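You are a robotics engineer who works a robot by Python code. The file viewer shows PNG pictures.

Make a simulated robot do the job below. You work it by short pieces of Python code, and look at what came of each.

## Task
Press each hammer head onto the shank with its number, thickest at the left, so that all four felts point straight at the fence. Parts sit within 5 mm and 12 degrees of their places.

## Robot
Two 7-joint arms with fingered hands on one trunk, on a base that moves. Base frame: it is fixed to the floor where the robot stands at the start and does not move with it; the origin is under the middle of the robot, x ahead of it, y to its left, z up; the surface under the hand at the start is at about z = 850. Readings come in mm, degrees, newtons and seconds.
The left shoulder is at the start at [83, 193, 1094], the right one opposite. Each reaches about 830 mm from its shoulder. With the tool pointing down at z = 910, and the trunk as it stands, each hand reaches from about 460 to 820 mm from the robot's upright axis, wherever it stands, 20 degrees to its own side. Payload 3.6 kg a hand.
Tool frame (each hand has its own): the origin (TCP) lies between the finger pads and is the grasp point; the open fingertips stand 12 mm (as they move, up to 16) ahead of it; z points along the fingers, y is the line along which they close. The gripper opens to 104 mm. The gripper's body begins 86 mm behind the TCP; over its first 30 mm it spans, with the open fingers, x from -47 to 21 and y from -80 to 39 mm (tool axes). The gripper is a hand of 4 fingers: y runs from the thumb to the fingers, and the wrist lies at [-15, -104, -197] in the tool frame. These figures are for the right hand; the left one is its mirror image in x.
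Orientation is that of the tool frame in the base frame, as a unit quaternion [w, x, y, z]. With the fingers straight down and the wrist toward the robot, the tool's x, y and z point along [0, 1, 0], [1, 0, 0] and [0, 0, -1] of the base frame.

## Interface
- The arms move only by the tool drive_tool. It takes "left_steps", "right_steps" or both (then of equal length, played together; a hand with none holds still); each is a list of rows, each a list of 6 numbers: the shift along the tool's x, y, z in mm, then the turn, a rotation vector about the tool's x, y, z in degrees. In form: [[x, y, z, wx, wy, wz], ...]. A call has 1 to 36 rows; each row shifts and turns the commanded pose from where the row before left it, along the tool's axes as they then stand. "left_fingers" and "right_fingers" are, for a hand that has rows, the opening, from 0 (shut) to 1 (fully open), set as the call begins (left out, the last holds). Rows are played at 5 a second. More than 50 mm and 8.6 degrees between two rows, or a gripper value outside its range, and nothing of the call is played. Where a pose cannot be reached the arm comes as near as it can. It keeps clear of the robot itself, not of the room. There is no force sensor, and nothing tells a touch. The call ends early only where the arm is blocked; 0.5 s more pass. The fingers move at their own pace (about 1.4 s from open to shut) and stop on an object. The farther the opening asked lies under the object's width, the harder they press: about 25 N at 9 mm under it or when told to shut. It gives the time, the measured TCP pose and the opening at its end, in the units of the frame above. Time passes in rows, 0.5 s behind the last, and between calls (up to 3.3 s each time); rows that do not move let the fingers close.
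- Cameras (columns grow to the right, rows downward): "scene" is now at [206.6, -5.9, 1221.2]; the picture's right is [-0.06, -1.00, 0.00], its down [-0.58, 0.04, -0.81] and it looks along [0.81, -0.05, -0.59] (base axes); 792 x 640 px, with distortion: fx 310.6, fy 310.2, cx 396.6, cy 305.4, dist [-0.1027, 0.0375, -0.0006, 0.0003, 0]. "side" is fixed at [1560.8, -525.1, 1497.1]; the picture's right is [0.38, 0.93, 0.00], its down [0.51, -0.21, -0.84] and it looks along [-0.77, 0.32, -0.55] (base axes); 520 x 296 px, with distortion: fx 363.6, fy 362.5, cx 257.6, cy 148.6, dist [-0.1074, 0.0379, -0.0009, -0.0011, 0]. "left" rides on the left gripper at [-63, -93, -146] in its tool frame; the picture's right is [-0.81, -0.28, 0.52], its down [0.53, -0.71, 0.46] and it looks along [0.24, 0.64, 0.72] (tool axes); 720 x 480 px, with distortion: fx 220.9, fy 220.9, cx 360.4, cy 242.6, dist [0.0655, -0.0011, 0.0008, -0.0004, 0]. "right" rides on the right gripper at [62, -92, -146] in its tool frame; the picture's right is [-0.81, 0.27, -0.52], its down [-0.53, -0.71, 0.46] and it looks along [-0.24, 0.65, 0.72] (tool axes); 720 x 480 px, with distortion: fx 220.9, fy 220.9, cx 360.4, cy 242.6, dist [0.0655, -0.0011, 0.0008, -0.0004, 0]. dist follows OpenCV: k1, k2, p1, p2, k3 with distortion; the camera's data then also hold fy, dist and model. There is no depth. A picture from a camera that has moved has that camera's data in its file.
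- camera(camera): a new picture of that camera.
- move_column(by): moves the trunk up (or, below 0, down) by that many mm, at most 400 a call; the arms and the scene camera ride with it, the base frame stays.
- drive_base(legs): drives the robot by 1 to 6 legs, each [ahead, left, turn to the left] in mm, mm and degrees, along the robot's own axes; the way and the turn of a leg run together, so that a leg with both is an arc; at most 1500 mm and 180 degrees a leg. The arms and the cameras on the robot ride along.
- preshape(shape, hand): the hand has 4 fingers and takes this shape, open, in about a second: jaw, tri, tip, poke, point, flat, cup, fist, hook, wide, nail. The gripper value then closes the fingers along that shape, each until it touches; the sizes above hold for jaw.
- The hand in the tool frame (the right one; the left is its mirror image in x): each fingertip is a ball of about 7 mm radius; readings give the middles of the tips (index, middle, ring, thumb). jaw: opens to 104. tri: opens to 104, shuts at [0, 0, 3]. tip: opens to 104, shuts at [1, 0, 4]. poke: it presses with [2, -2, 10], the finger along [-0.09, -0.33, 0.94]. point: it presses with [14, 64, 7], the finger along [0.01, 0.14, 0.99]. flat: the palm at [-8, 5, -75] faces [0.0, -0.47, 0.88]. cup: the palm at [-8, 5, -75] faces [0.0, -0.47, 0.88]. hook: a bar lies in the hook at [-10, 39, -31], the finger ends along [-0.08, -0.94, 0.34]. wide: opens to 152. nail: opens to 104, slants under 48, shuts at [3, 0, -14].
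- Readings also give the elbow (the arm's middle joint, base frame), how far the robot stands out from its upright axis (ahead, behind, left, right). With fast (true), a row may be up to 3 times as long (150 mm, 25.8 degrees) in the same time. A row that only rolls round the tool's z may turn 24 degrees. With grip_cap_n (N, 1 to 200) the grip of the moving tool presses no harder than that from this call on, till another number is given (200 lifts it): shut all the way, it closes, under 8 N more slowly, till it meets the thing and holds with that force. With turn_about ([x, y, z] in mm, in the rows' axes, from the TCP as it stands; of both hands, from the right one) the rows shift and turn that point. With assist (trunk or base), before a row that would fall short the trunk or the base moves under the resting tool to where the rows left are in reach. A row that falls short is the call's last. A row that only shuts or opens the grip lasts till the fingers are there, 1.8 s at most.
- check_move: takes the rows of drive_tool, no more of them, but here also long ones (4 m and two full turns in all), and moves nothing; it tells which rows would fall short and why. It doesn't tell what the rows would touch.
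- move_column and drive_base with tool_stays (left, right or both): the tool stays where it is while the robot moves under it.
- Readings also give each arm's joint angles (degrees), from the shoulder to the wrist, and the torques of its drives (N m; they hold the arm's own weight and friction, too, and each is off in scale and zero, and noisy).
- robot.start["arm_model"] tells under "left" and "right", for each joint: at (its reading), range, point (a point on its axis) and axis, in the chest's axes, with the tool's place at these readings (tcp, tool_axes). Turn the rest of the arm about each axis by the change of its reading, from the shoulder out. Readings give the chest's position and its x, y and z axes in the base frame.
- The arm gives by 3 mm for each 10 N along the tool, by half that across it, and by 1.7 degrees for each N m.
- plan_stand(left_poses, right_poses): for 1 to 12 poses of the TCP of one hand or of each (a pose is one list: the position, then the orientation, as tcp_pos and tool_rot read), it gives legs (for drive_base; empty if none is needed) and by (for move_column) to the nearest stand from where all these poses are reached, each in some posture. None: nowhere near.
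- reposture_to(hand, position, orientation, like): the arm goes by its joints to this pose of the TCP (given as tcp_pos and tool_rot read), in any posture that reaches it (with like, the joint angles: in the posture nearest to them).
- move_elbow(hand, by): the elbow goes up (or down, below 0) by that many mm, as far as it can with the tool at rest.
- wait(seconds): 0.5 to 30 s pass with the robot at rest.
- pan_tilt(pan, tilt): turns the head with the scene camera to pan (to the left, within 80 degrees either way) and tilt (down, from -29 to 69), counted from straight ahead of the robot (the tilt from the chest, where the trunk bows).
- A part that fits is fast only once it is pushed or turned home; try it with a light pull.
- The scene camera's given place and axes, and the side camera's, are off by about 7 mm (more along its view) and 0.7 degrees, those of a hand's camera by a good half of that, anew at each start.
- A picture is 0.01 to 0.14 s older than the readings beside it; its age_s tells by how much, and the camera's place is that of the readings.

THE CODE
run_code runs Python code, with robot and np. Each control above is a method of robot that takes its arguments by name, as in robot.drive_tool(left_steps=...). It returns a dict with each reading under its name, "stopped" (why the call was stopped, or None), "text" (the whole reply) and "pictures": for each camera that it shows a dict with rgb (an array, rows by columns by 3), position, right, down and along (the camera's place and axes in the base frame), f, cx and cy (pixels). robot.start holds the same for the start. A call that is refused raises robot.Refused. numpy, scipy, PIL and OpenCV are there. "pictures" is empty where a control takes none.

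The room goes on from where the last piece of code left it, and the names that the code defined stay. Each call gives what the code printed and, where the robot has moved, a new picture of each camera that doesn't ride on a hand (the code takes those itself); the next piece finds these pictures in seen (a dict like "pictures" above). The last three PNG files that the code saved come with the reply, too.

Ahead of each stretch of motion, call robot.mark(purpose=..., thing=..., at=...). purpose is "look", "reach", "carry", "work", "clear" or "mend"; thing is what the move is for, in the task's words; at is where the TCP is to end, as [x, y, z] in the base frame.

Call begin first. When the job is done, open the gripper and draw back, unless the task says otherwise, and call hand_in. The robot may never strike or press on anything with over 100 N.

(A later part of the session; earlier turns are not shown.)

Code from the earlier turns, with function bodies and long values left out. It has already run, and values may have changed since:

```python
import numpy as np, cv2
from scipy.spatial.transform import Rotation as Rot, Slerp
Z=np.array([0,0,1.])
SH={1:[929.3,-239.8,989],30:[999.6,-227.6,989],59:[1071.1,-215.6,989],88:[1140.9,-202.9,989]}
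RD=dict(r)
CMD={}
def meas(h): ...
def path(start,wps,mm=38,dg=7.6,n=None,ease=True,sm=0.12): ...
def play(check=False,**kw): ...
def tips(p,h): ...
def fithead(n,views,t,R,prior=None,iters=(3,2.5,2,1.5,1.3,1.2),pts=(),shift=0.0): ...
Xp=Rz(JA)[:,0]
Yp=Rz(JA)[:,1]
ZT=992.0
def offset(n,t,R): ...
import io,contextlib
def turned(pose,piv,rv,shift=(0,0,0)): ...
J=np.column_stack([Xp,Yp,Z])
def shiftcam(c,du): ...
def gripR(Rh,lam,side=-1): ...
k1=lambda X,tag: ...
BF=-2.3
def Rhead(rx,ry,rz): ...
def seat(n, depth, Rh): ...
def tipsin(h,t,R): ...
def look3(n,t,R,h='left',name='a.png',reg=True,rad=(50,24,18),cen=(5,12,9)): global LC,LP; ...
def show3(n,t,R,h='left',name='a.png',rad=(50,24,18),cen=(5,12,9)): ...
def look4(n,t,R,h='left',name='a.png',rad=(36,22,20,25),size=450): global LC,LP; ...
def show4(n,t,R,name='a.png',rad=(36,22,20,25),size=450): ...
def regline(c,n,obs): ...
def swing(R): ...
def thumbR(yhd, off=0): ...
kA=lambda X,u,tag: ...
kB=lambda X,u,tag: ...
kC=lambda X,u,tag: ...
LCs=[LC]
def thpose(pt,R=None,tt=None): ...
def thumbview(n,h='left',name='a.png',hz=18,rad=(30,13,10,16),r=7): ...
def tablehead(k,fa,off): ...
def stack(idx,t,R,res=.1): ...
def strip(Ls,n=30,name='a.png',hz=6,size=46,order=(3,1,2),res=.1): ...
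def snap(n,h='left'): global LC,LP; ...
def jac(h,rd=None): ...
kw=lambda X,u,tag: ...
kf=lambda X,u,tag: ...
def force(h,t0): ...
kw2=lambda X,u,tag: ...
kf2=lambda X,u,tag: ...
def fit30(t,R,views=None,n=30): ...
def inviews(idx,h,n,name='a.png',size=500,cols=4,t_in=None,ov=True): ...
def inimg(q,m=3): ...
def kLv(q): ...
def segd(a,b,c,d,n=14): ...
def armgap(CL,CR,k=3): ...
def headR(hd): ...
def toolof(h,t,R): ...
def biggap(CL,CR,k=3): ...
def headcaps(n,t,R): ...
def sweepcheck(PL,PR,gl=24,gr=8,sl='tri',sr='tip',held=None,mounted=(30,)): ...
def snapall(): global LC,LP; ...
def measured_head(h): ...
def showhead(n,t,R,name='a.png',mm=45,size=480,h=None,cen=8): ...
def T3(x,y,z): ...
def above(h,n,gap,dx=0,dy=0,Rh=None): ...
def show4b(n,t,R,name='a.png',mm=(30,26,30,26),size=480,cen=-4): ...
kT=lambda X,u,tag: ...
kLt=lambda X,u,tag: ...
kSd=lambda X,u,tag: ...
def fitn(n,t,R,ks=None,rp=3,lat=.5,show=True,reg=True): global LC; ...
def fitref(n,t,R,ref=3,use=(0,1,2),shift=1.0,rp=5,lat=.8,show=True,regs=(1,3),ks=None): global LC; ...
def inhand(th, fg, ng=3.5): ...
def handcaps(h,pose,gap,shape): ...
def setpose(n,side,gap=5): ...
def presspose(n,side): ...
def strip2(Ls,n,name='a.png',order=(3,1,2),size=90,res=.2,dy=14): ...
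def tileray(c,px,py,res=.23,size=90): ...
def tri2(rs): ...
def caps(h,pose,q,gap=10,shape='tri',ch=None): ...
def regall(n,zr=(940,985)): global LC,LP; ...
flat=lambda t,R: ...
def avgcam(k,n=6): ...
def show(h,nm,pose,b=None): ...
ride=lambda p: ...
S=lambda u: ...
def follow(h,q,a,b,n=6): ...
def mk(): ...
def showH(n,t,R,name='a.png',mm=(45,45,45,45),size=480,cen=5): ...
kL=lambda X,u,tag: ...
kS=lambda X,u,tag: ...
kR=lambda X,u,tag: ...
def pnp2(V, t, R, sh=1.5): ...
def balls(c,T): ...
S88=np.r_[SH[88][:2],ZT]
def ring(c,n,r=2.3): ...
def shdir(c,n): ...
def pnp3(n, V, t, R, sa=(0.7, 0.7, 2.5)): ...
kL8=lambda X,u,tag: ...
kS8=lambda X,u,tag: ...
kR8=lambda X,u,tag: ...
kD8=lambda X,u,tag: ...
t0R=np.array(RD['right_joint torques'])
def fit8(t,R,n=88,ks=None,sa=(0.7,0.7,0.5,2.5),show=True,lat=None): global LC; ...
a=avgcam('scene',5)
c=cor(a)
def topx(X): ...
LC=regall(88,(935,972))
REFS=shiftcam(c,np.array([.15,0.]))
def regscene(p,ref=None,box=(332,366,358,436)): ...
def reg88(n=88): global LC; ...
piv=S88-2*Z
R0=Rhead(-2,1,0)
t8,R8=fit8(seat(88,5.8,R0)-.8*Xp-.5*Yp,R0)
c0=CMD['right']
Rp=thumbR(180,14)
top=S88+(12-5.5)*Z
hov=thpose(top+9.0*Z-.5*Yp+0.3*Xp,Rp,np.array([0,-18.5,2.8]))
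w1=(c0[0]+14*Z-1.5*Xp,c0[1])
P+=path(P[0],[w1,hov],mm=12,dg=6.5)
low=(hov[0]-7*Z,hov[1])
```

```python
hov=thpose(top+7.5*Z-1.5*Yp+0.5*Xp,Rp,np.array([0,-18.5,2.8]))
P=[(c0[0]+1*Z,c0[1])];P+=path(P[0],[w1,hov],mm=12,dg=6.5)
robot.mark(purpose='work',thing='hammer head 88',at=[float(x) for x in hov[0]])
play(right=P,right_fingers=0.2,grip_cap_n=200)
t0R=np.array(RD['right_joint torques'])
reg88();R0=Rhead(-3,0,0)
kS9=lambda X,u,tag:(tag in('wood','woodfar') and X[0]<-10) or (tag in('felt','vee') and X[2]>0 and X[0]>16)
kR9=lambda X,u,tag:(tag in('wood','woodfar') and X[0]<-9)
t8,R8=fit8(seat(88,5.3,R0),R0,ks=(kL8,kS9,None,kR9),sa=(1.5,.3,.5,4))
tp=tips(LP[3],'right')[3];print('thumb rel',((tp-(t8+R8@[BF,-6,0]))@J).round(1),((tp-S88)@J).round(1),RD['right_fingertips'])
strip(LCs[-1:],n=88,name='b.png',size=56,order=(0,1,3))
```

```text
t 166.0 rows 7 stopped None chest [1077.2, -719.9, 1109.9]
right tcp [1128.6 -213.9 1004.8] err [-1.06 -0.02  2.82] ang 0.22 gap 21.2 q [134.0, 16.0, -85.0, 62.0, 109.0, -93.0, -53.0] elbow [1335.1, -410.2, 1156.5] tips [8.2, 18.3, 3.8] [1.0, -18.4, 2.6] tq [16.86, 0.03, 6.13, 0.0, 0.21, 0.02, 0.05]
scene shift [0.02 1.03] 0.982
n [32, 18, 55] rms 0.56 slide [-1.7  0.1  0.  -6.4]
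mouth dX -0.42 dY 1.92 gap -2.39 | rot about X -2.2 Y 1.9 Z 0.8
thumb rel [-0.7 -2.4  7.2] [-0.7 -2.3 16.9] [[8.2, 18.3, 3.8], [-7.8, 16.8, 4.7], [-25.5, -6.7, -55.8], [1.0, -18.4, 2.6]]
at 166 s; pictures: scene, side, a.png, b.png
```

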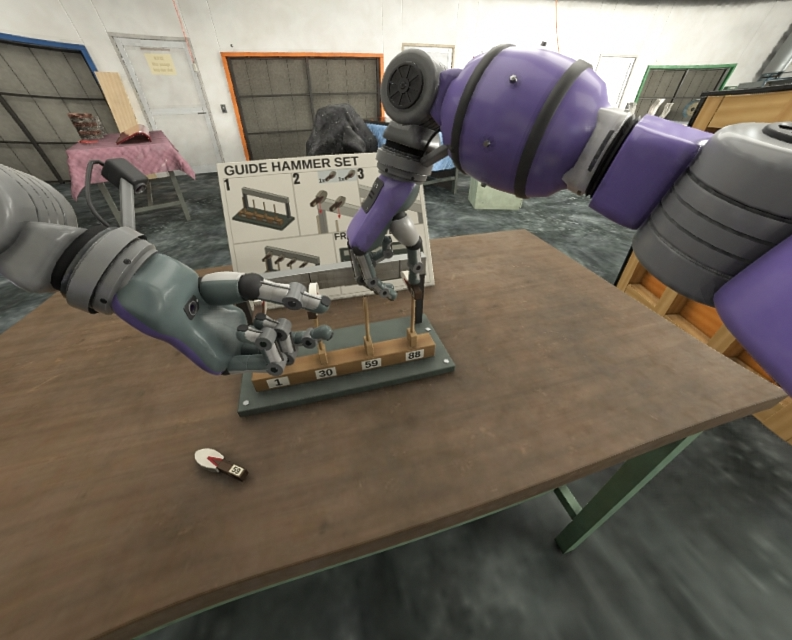

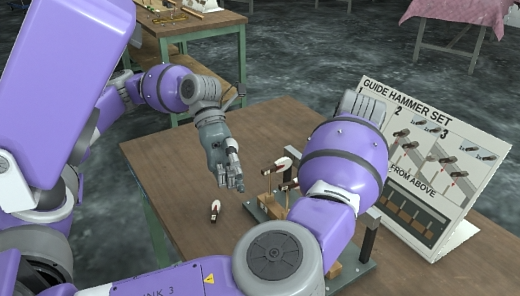

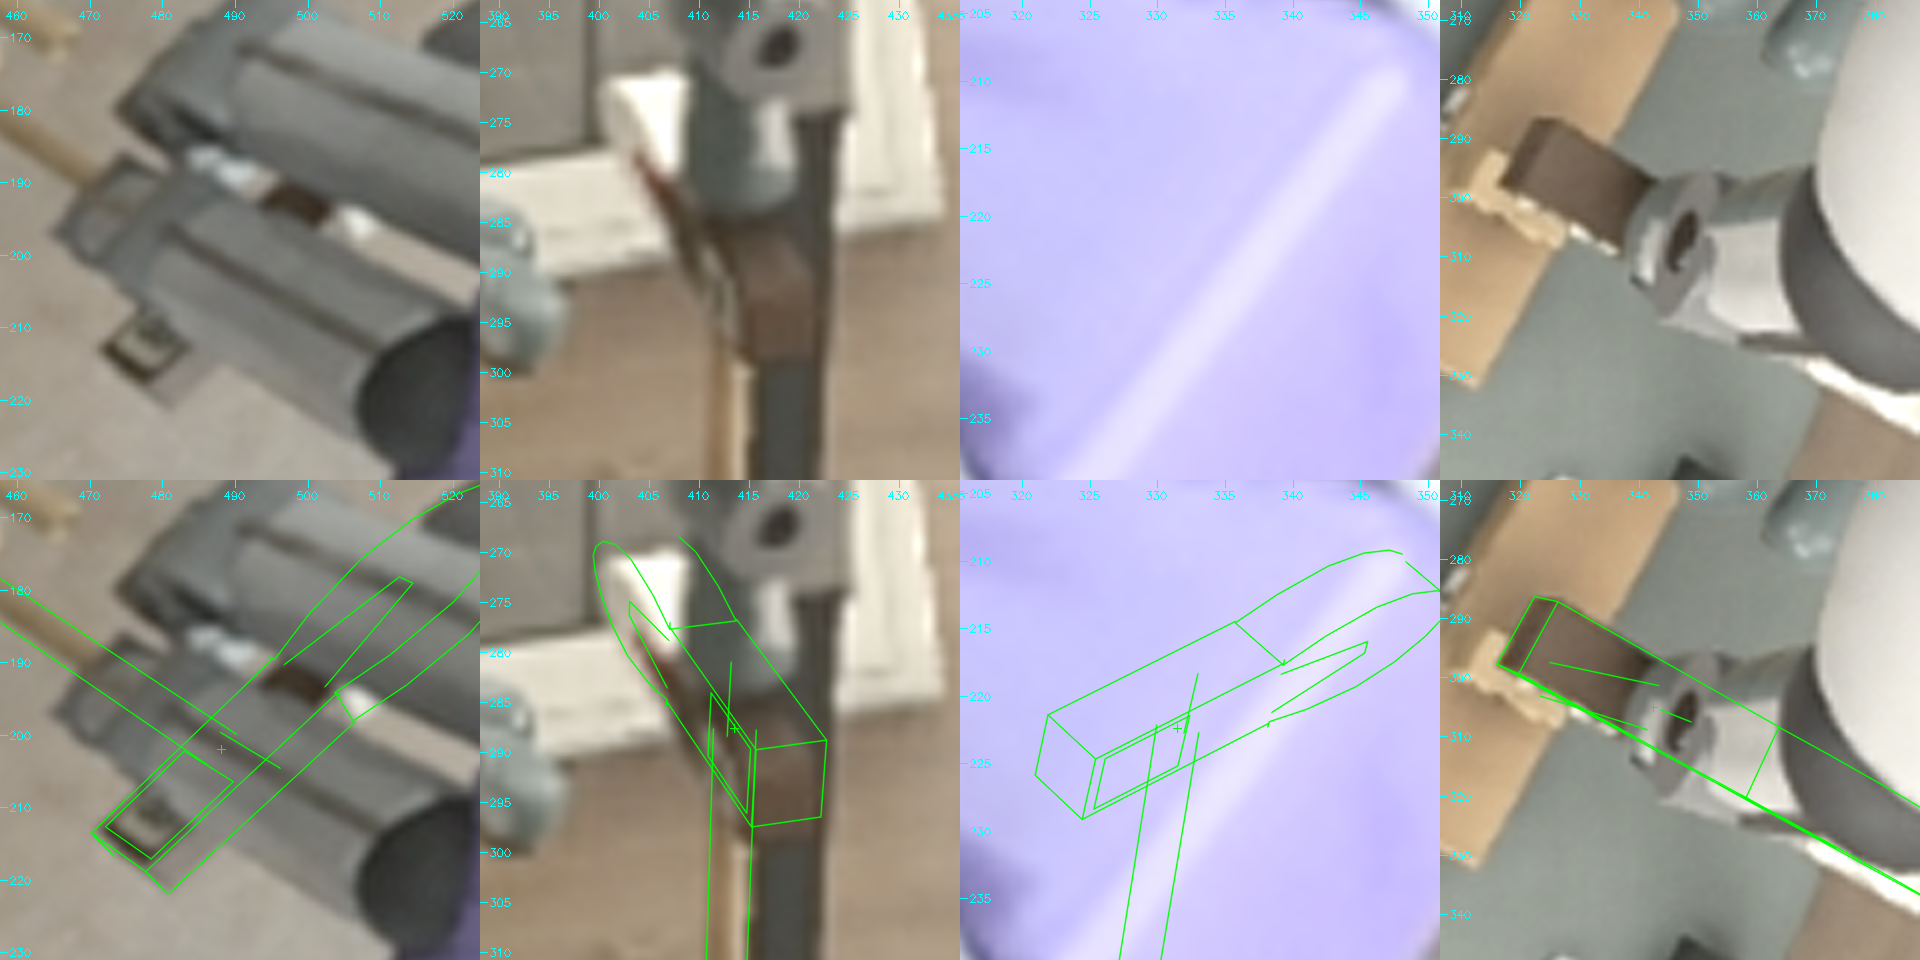

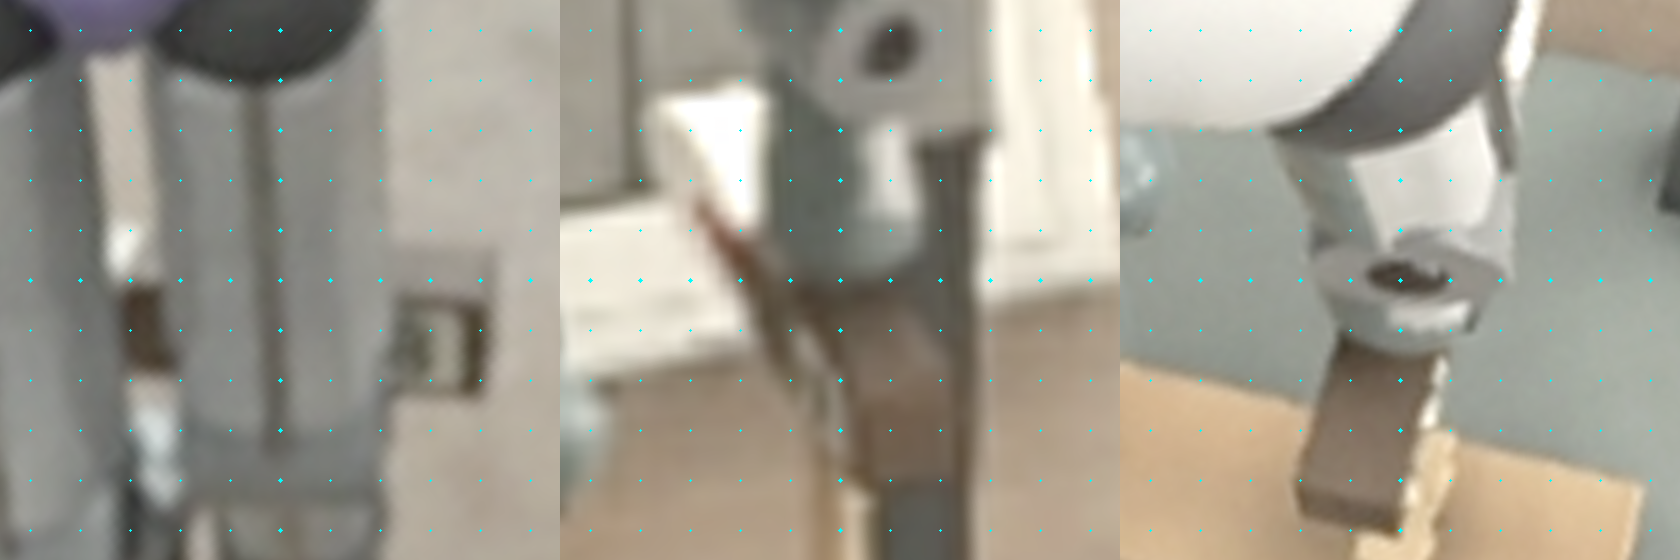

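```python
c0=CMD['right'];tp0=c0[0]+c0[1]@np.array([0,-18.9,3.2])
P=[turned(c0,tp0,-a_*Yp,-d*Z+y*Yp) for a_,d,y in [(0,2.5,.9),(.3,6,1.),(.7,9.5,1.),(1,13,1.)]]
robot.mark(purpose='work',thing='hammer head 88',at=[float(x) for x in P[-1][0]])
play(right=P);print(force('right',t0R))
reg88();R0=Rhead(0,0,0)
def fitS(n,t,R,ks,sa=(1.5,.1,.5,4)):
    # scene first (registered on the jig), then all views
    S_=np.r_[SH[n][:2],ZT];R0=R
    with contextlib.redirect_stdout(io.StringIO()):
        t,R=fithead(n,[(LC[1],ks[1])],t,R,iters=(2.5,2,1.5,1.2),prior=lambda t,R:np.r_[np.degrees(Rot.from_matrix(R@R0.T).as_rotvec())/4,((t+R@[BF,6,0]-S_)@J)[:2]/[.7,.15]])
    print('scene only:',end=' ');offset(n,t,R)
    t,R=fithead(n,[(LC[1],ks[1])]+[(LC[i],ks[i]) for i in (0,2,3) if ks[i]],t,R,iters=(4,3,2,1.5,1.2),shift=3,prior=lambda t,R:np.r_[np.degrees(Rot.from_matrix(R@R0.T).as_rotvec())/5,((t+R@[BF,6,0]-S_)@J)[:2]/[.7,.15]])
    offset(n,t,R);show4b(n,t,R,mm=(40,34,34,34),cen=3);return t,R
t8,R8=fitS(88,seat(88,7.5,R0),R0,(None,kS9,None,kR9))
tp=tips(LP[3],'right')[3];print('thumb',((tp-S88)@J).round(1),RD['right_fingertips'])
strip(LCs[-2:],n=88,name='b.png',size=56,order=(0,1,3))
```

```text
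t 167.3 rows 4 stopped None chest [1075.3, -722.5, 1109.8]
right tcp [1127.1 -212.6 1000. ] err [-2.44  0.29 11.34] ang 0.59 gap 21.9 q [134.0, 15.0, -86.0, 62.0, 108.0, -92.0, -53.0] elbow [1333.1, -409.3, 1163.8] tips [8.2, 18.3, 3.8] [-0.2, -21.9, 2.8] tq [8.24, 1.1, 0.9, 0.49, -0.32, 0.15, 0.03]
[-2.4 -0.  17.5]
scene shift [0.18 1.21] 0.988
scene only: mouth dX -0.20 dY 2.30 gap -5.14 | rot about X 2.1 Y 1.6 Z 0.6
 fit n [34, 44] rms 0.53 sd [0.3  0.2  0.68 0.96 0.99 0.55] shift [ 0.    0.   -1.87  1.01]
mouth dX 0.30 dY 2.29 gap -7.36 | rot about X -1.3 Y 5.2 Z 0.0
thumb [ 1.3  0.5 13.8] [[8.2, 18.3, 3.8], [-7.8, 16.8, 4.7], [-25.5, -6.7, -55.8], [-0.2, -21.9, 2.8]]
at 167 s; pictures: scene, side, a.png, b.png
```

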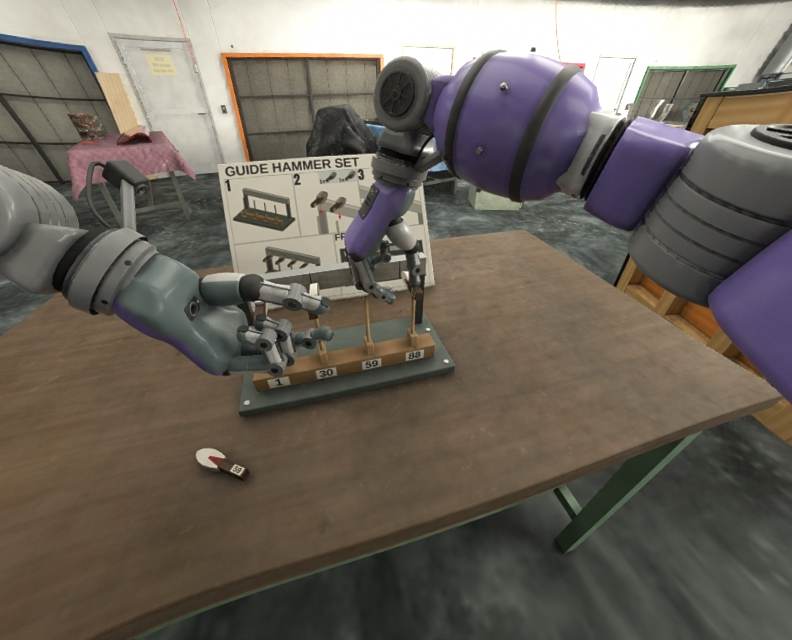

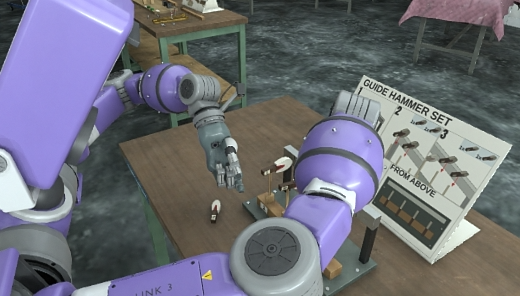

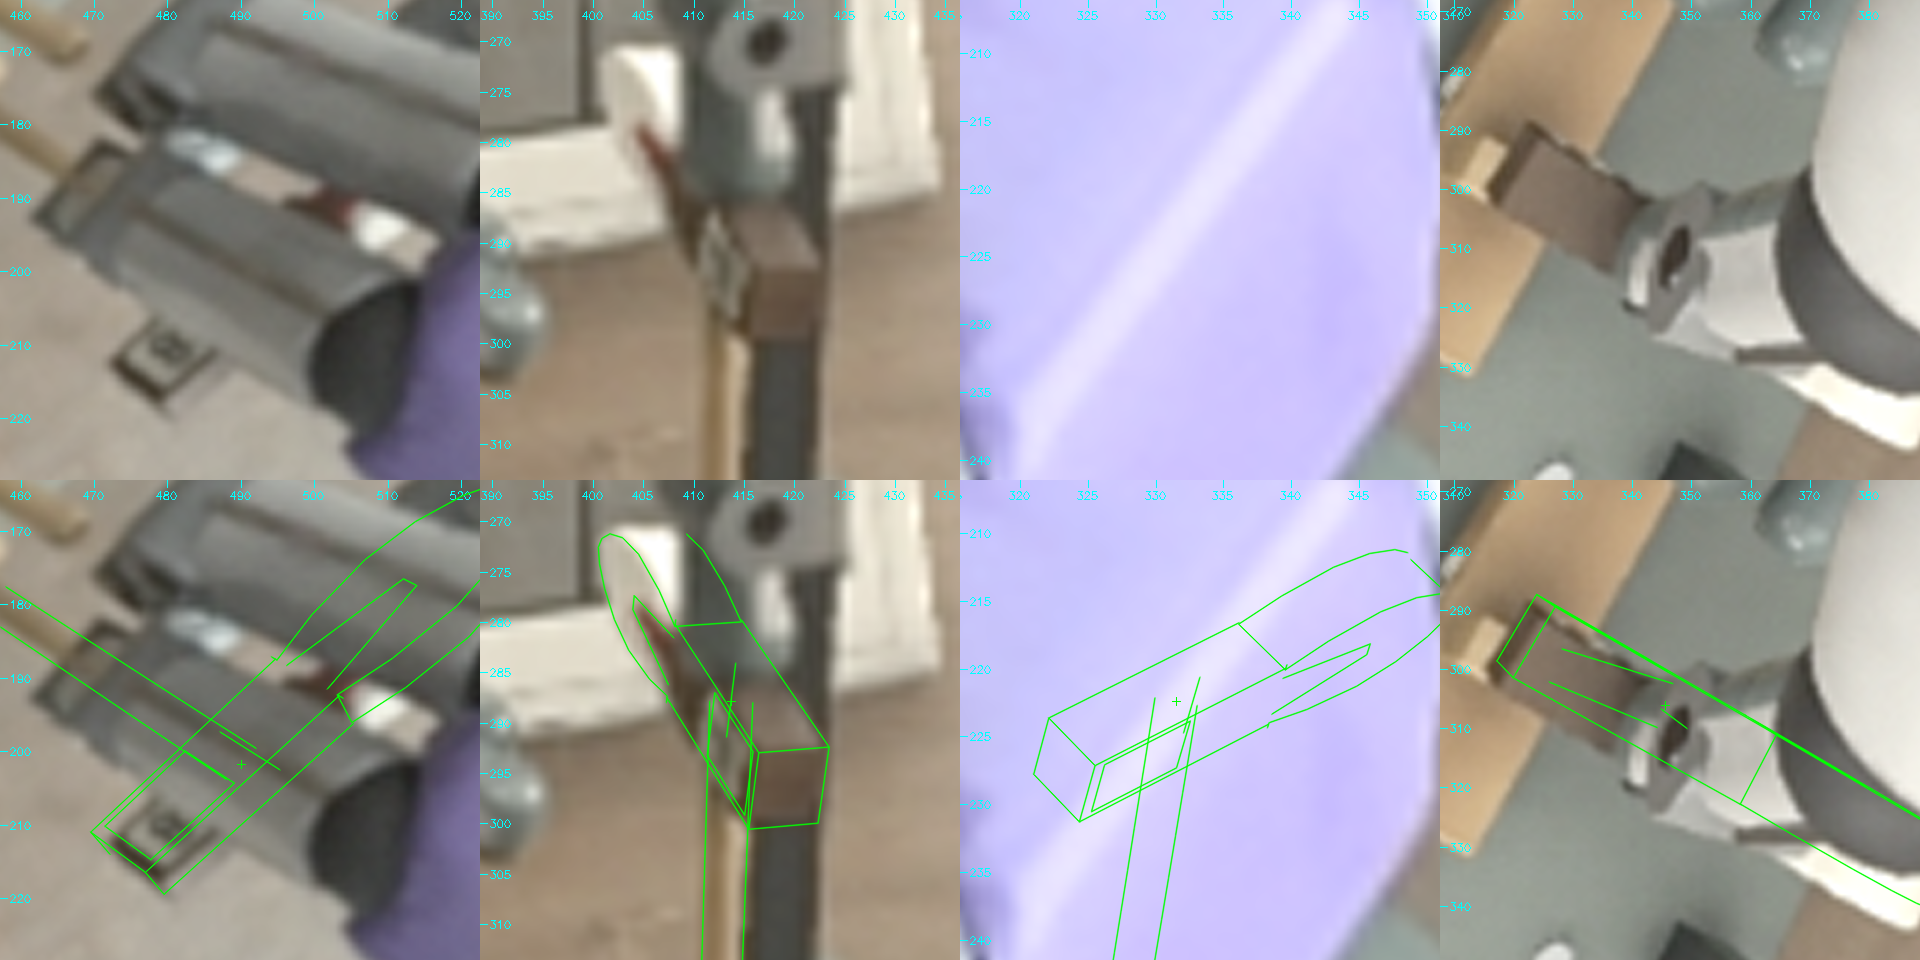

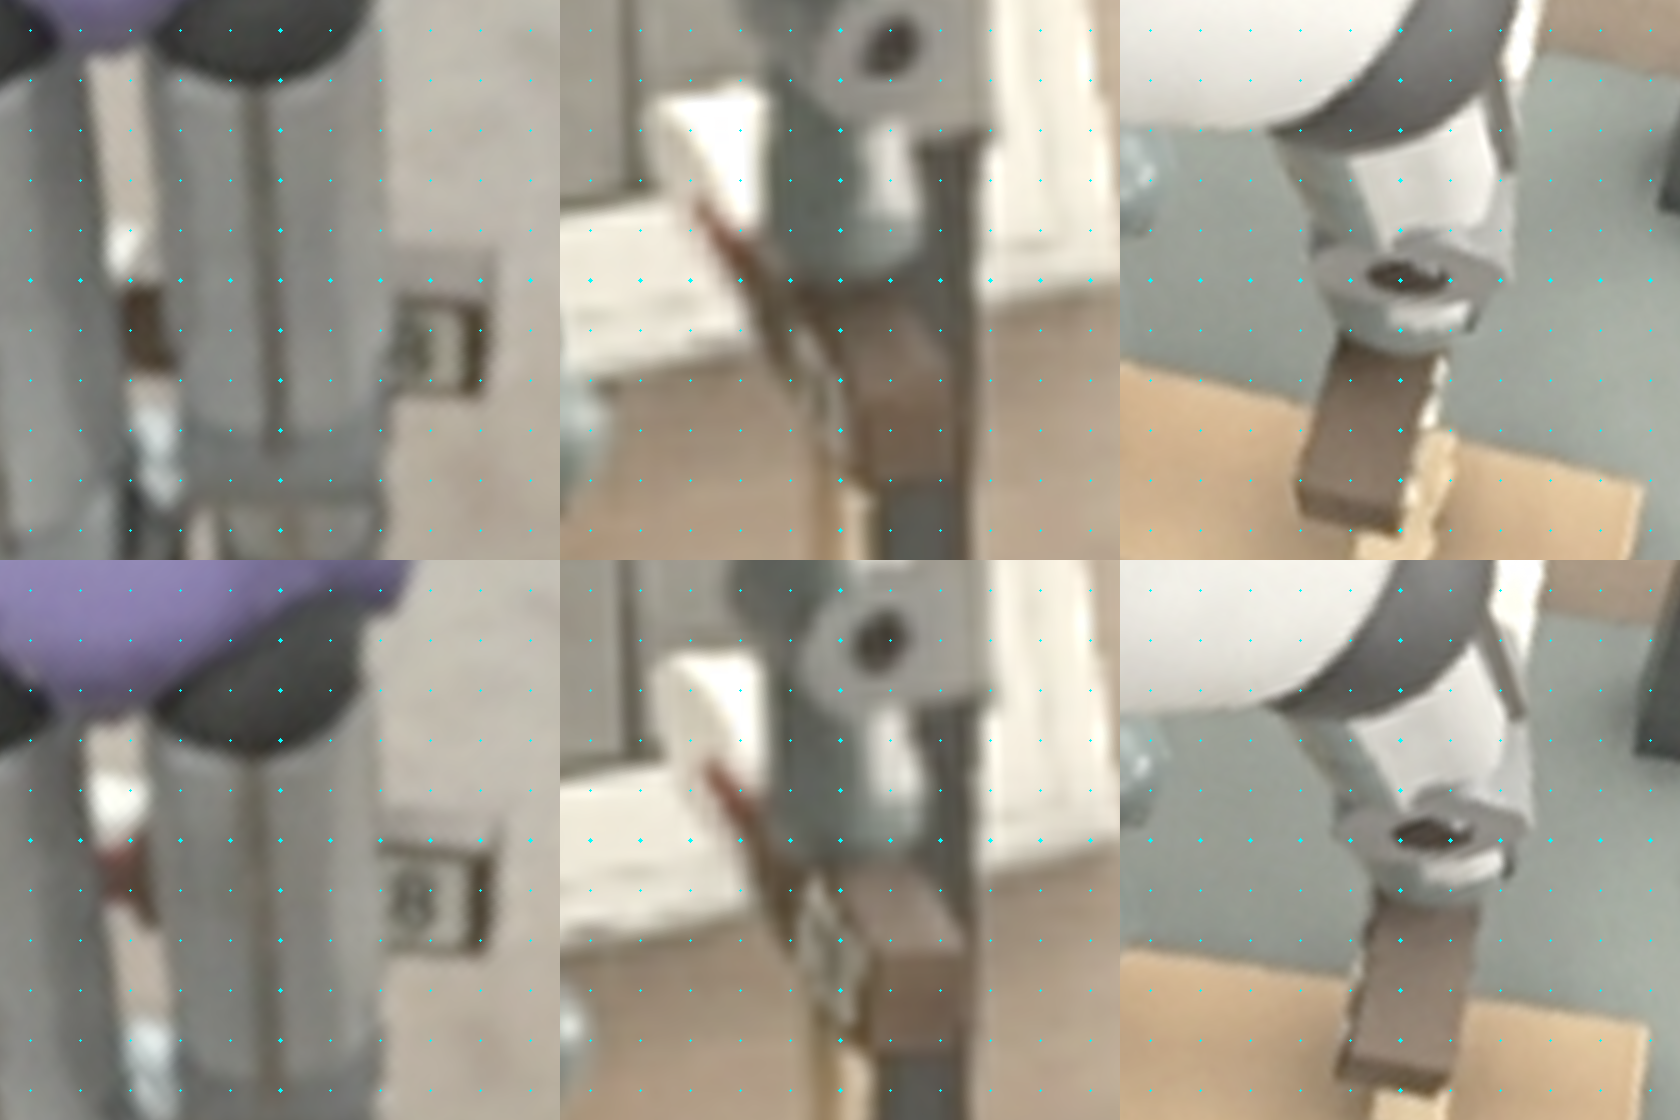

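```python
c0=CMD['right'];tp0=c0[0]+c0[1]@np.array([0,-18.9,3.2])
P=[turned(c0,tp0,-a_*Yp,-d*Z+x*Xp-.3*Yp) for a_,d,x in [(.5,0,-1.5),(1,.3,-3.)]]
robot.mark(purpose='work',thing='hammer head 88',at=[float(x) for x in P[-1][0]])
play(right=P);print(force('right',t0R))
reg88();R0=Rhead(0,2,0)
t8,R8=fitS(88,seat(88,7.5,R0),R0,(None,kS9,None,kR9))
tp=tips(LP[3],'right')[3];print('thumb',((tp-S88)@J).round(1),RD['right_fingertips'])
strip(LCs[-2:],n=88,name='b.png',size=56,order=(0,1,3))
```

```text
t 168.2 rows 2 stopped None chest [1075.8, -722.4, 1109.7]
right tcp [1125.5 -214.   998.3] err [-1.22 -0.28 10.27] ang 0.67 gap 20.5 q [134.0, 14.0, -86.0, 62.0, 108.0, -92.0, -52.0] elbow [1326.5, -409.3, 1164.8] tips [8.2, 18.3, 3.8] [0.1, -22.3, 3.7] tq [8.03, -1.03, 1.83, 0.94, 0.4, 0.57, 0.06]
[ 1.6 -0.2 17.6]
scene shift [-0.16  1.36] 0.979
scene only: mouth dX -0.14 dY 2.30 gap -6.26 | rot about X -0.2 Y 3.3 Z 0.1
 fit n [36, 43] rms 0.43 sd [0.34 0.21 0.73 1.04 0.95 0.56] shift [-0.    0.   -1.7  -0.81]
mouth dX -0.11 dY 2.29 gap -6.66 | rot about X -1.3 Y 3.0 Z -0.4
thumb [ 0.  -0.9 11.8] [[8.2, 18.3, 3.8], [-7.8, 16.8, 4.7], [-25.5, -6.7, -55.8], [0.1, -22.3, 3.7]]
at 168 s; pictures: scene, side, a.png, b.png
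```

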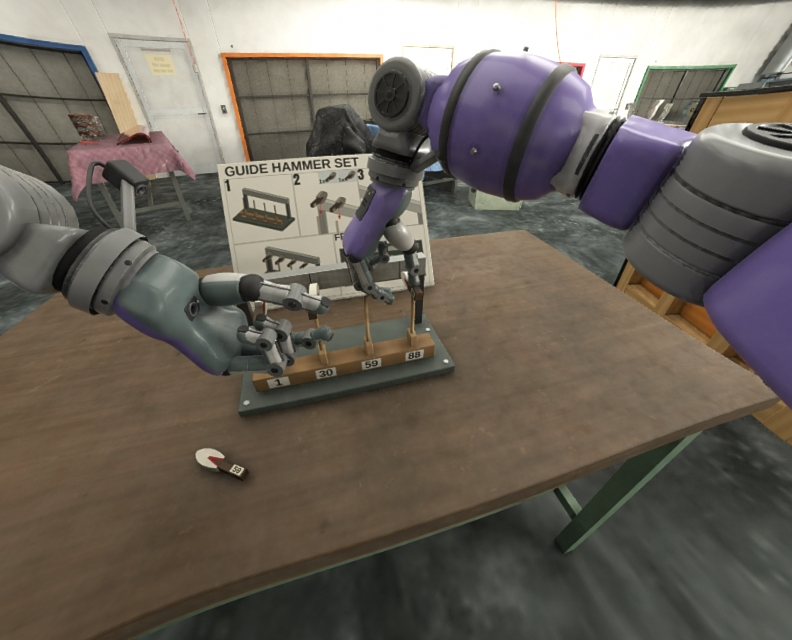

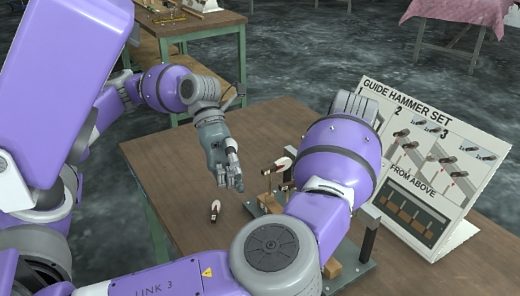

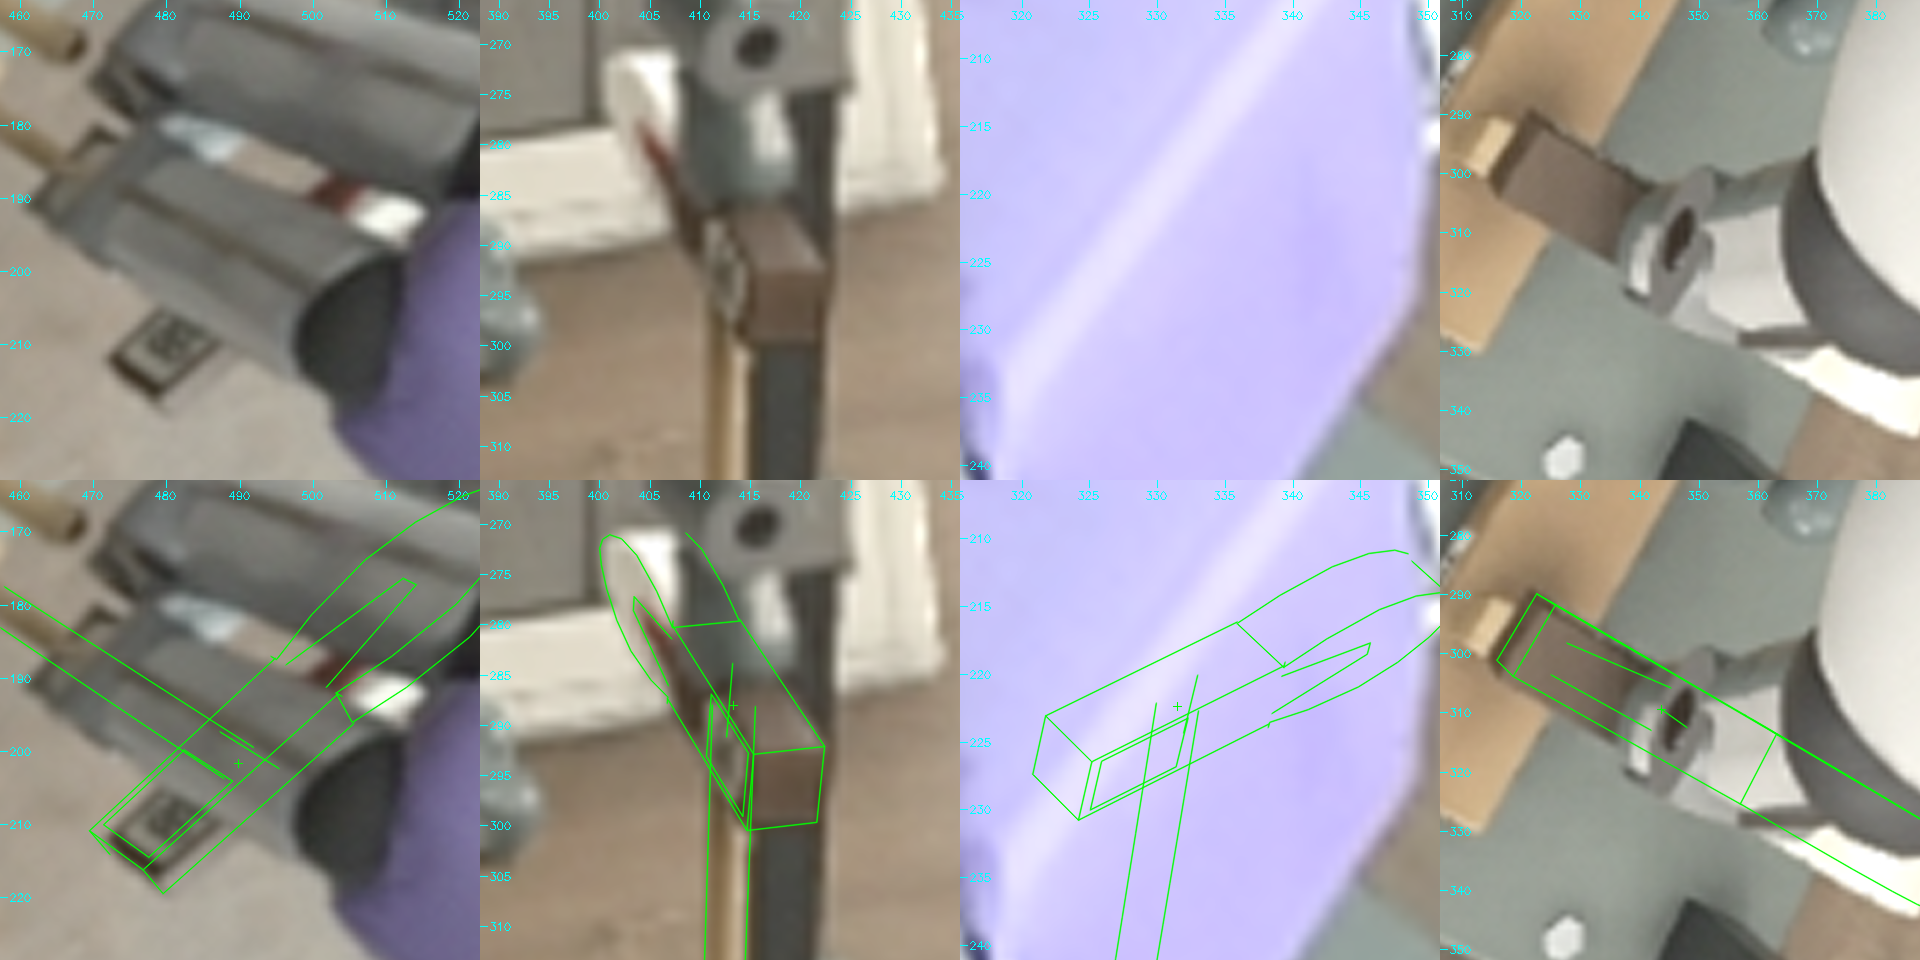

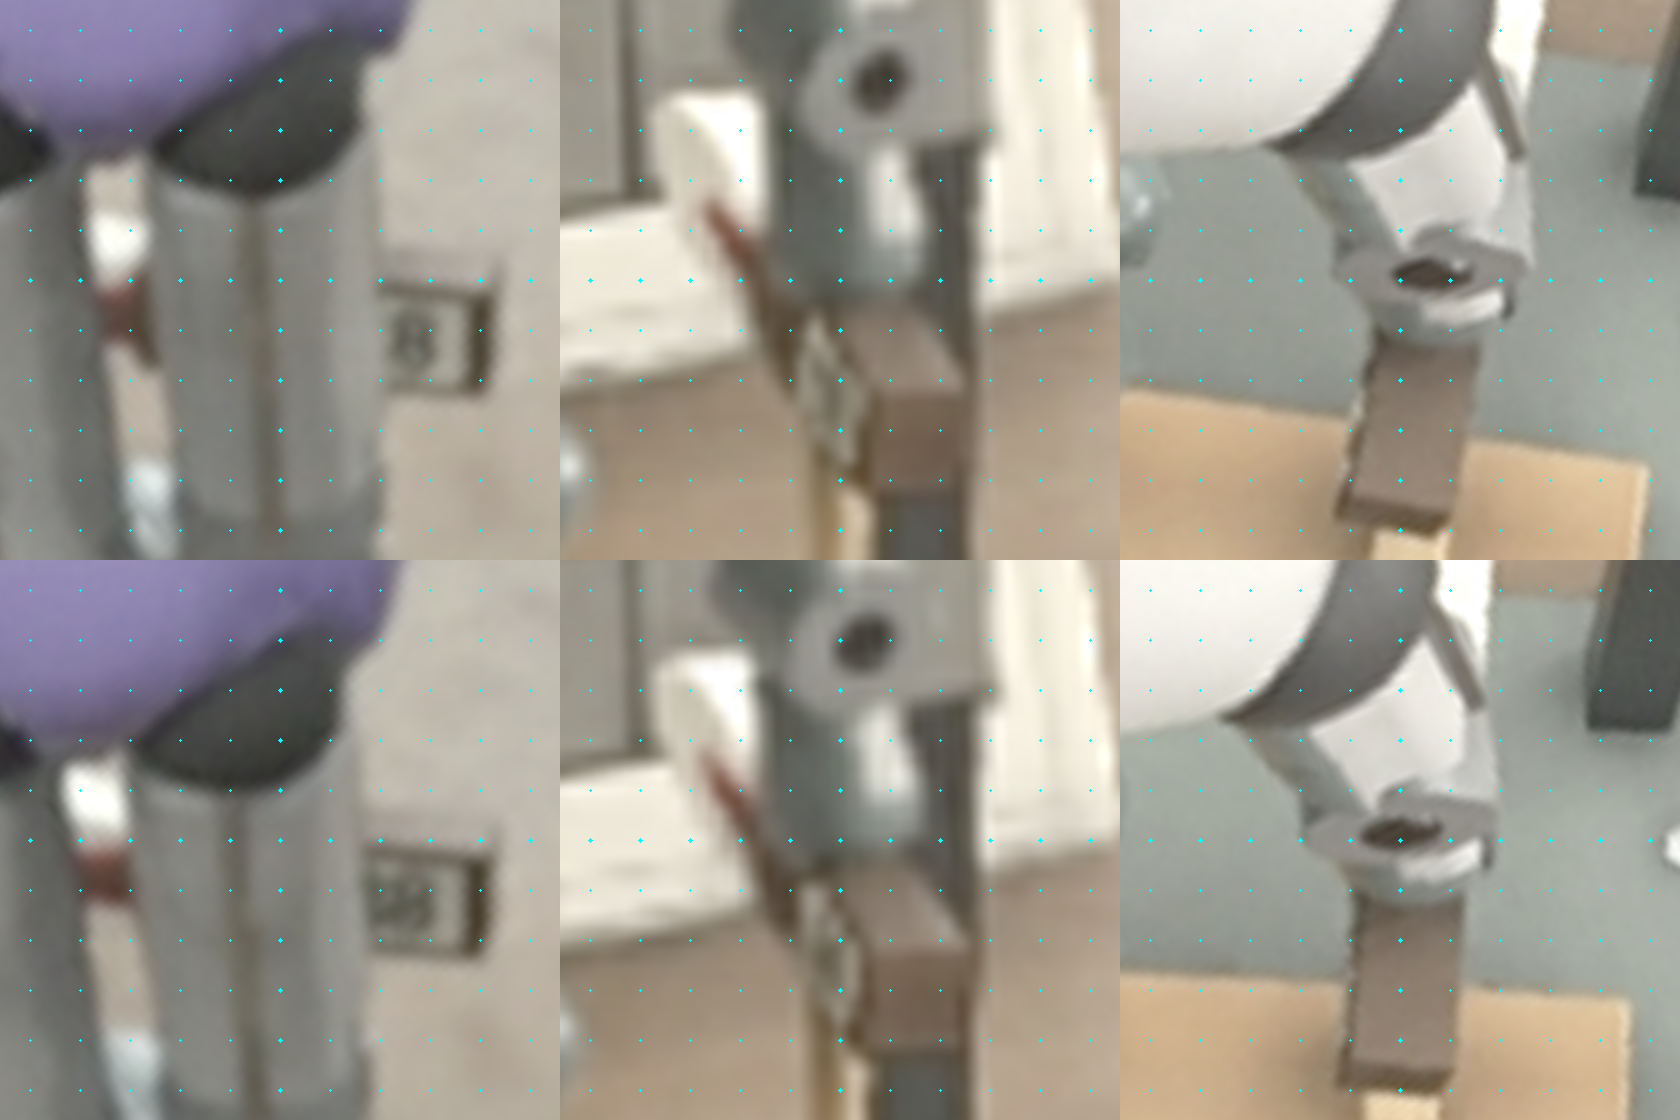

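```python
c0=CMD['right'];tp0=S88+12*Z
P=[turned(c0,tp0,-a_*Yp+w*Z,-d*Z+x*Xp) for a_,d,x,w in [(.5,0,-1.7,3),(1,0,-3.2,0)]]
robot.mark(purpose='work',thing='hammer head 88',at=[float(x) for x in P[-1][0]])
play(right=P);print(force('right',t0R))
reg88();R0=Rhead(0,2,0)
t8,R8=fitS(88,seat(88,8,R0),R0,(None,kS9,None,kR9))
tp=tips(LP[3],'right')[3];print('thumb',((tp-S88)@J).round(1),RD['right_fingertips'])
strip(LCs[-2:],n=88,name='b.png',size=56,order=(0,1,3))
```

```text
t 169.1 rows 2 stopped None chest [1076.4, -721.3, 1110.9]
right tcp [1125.9 -213.1  995.7] err [2.04 1.16 8.03] ang 0.51 gap 19.7 q [134.0, 14.0, -87.0, 62.0, 107.0, -93.0, -52.0] elbow [1323.2, -407.3, 1165.2] tips [8.2, 18.3, 3.8] [-0.1, -21.4, 3.9] tq [9.18, -2.93, 3.85, 1.61, 1.21, 0.97, 0.18]
[ 5.8  0.3 14.6]
scene shift [-0.35  1.17] 0.979
scene only: mouth dX 0.03 dY 2.29 gap -7.65 | rot about X 5.0 Y 5.3 Z 1.5
 fit n [32, 54] rms 0.63 sd [0.31 0.2  0.79 0.97 0.94 0.61] shift [-0.    0.   -2.75 -1.07]
mouth dX -0.23 dY 2.24 gap -5.12 | rot about X 10.7 Y 3.0 Z 1.9
thumb [-0.2  0.1  9. ] [[8.2, 18.3, 3.8], [-7.8, 16.8, 4.7], [-25.5, -6.7, -55.8], [-0.1, -21.4, 3.9]]
at 169 s; pictures: scene, side, a.png, b.png
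```

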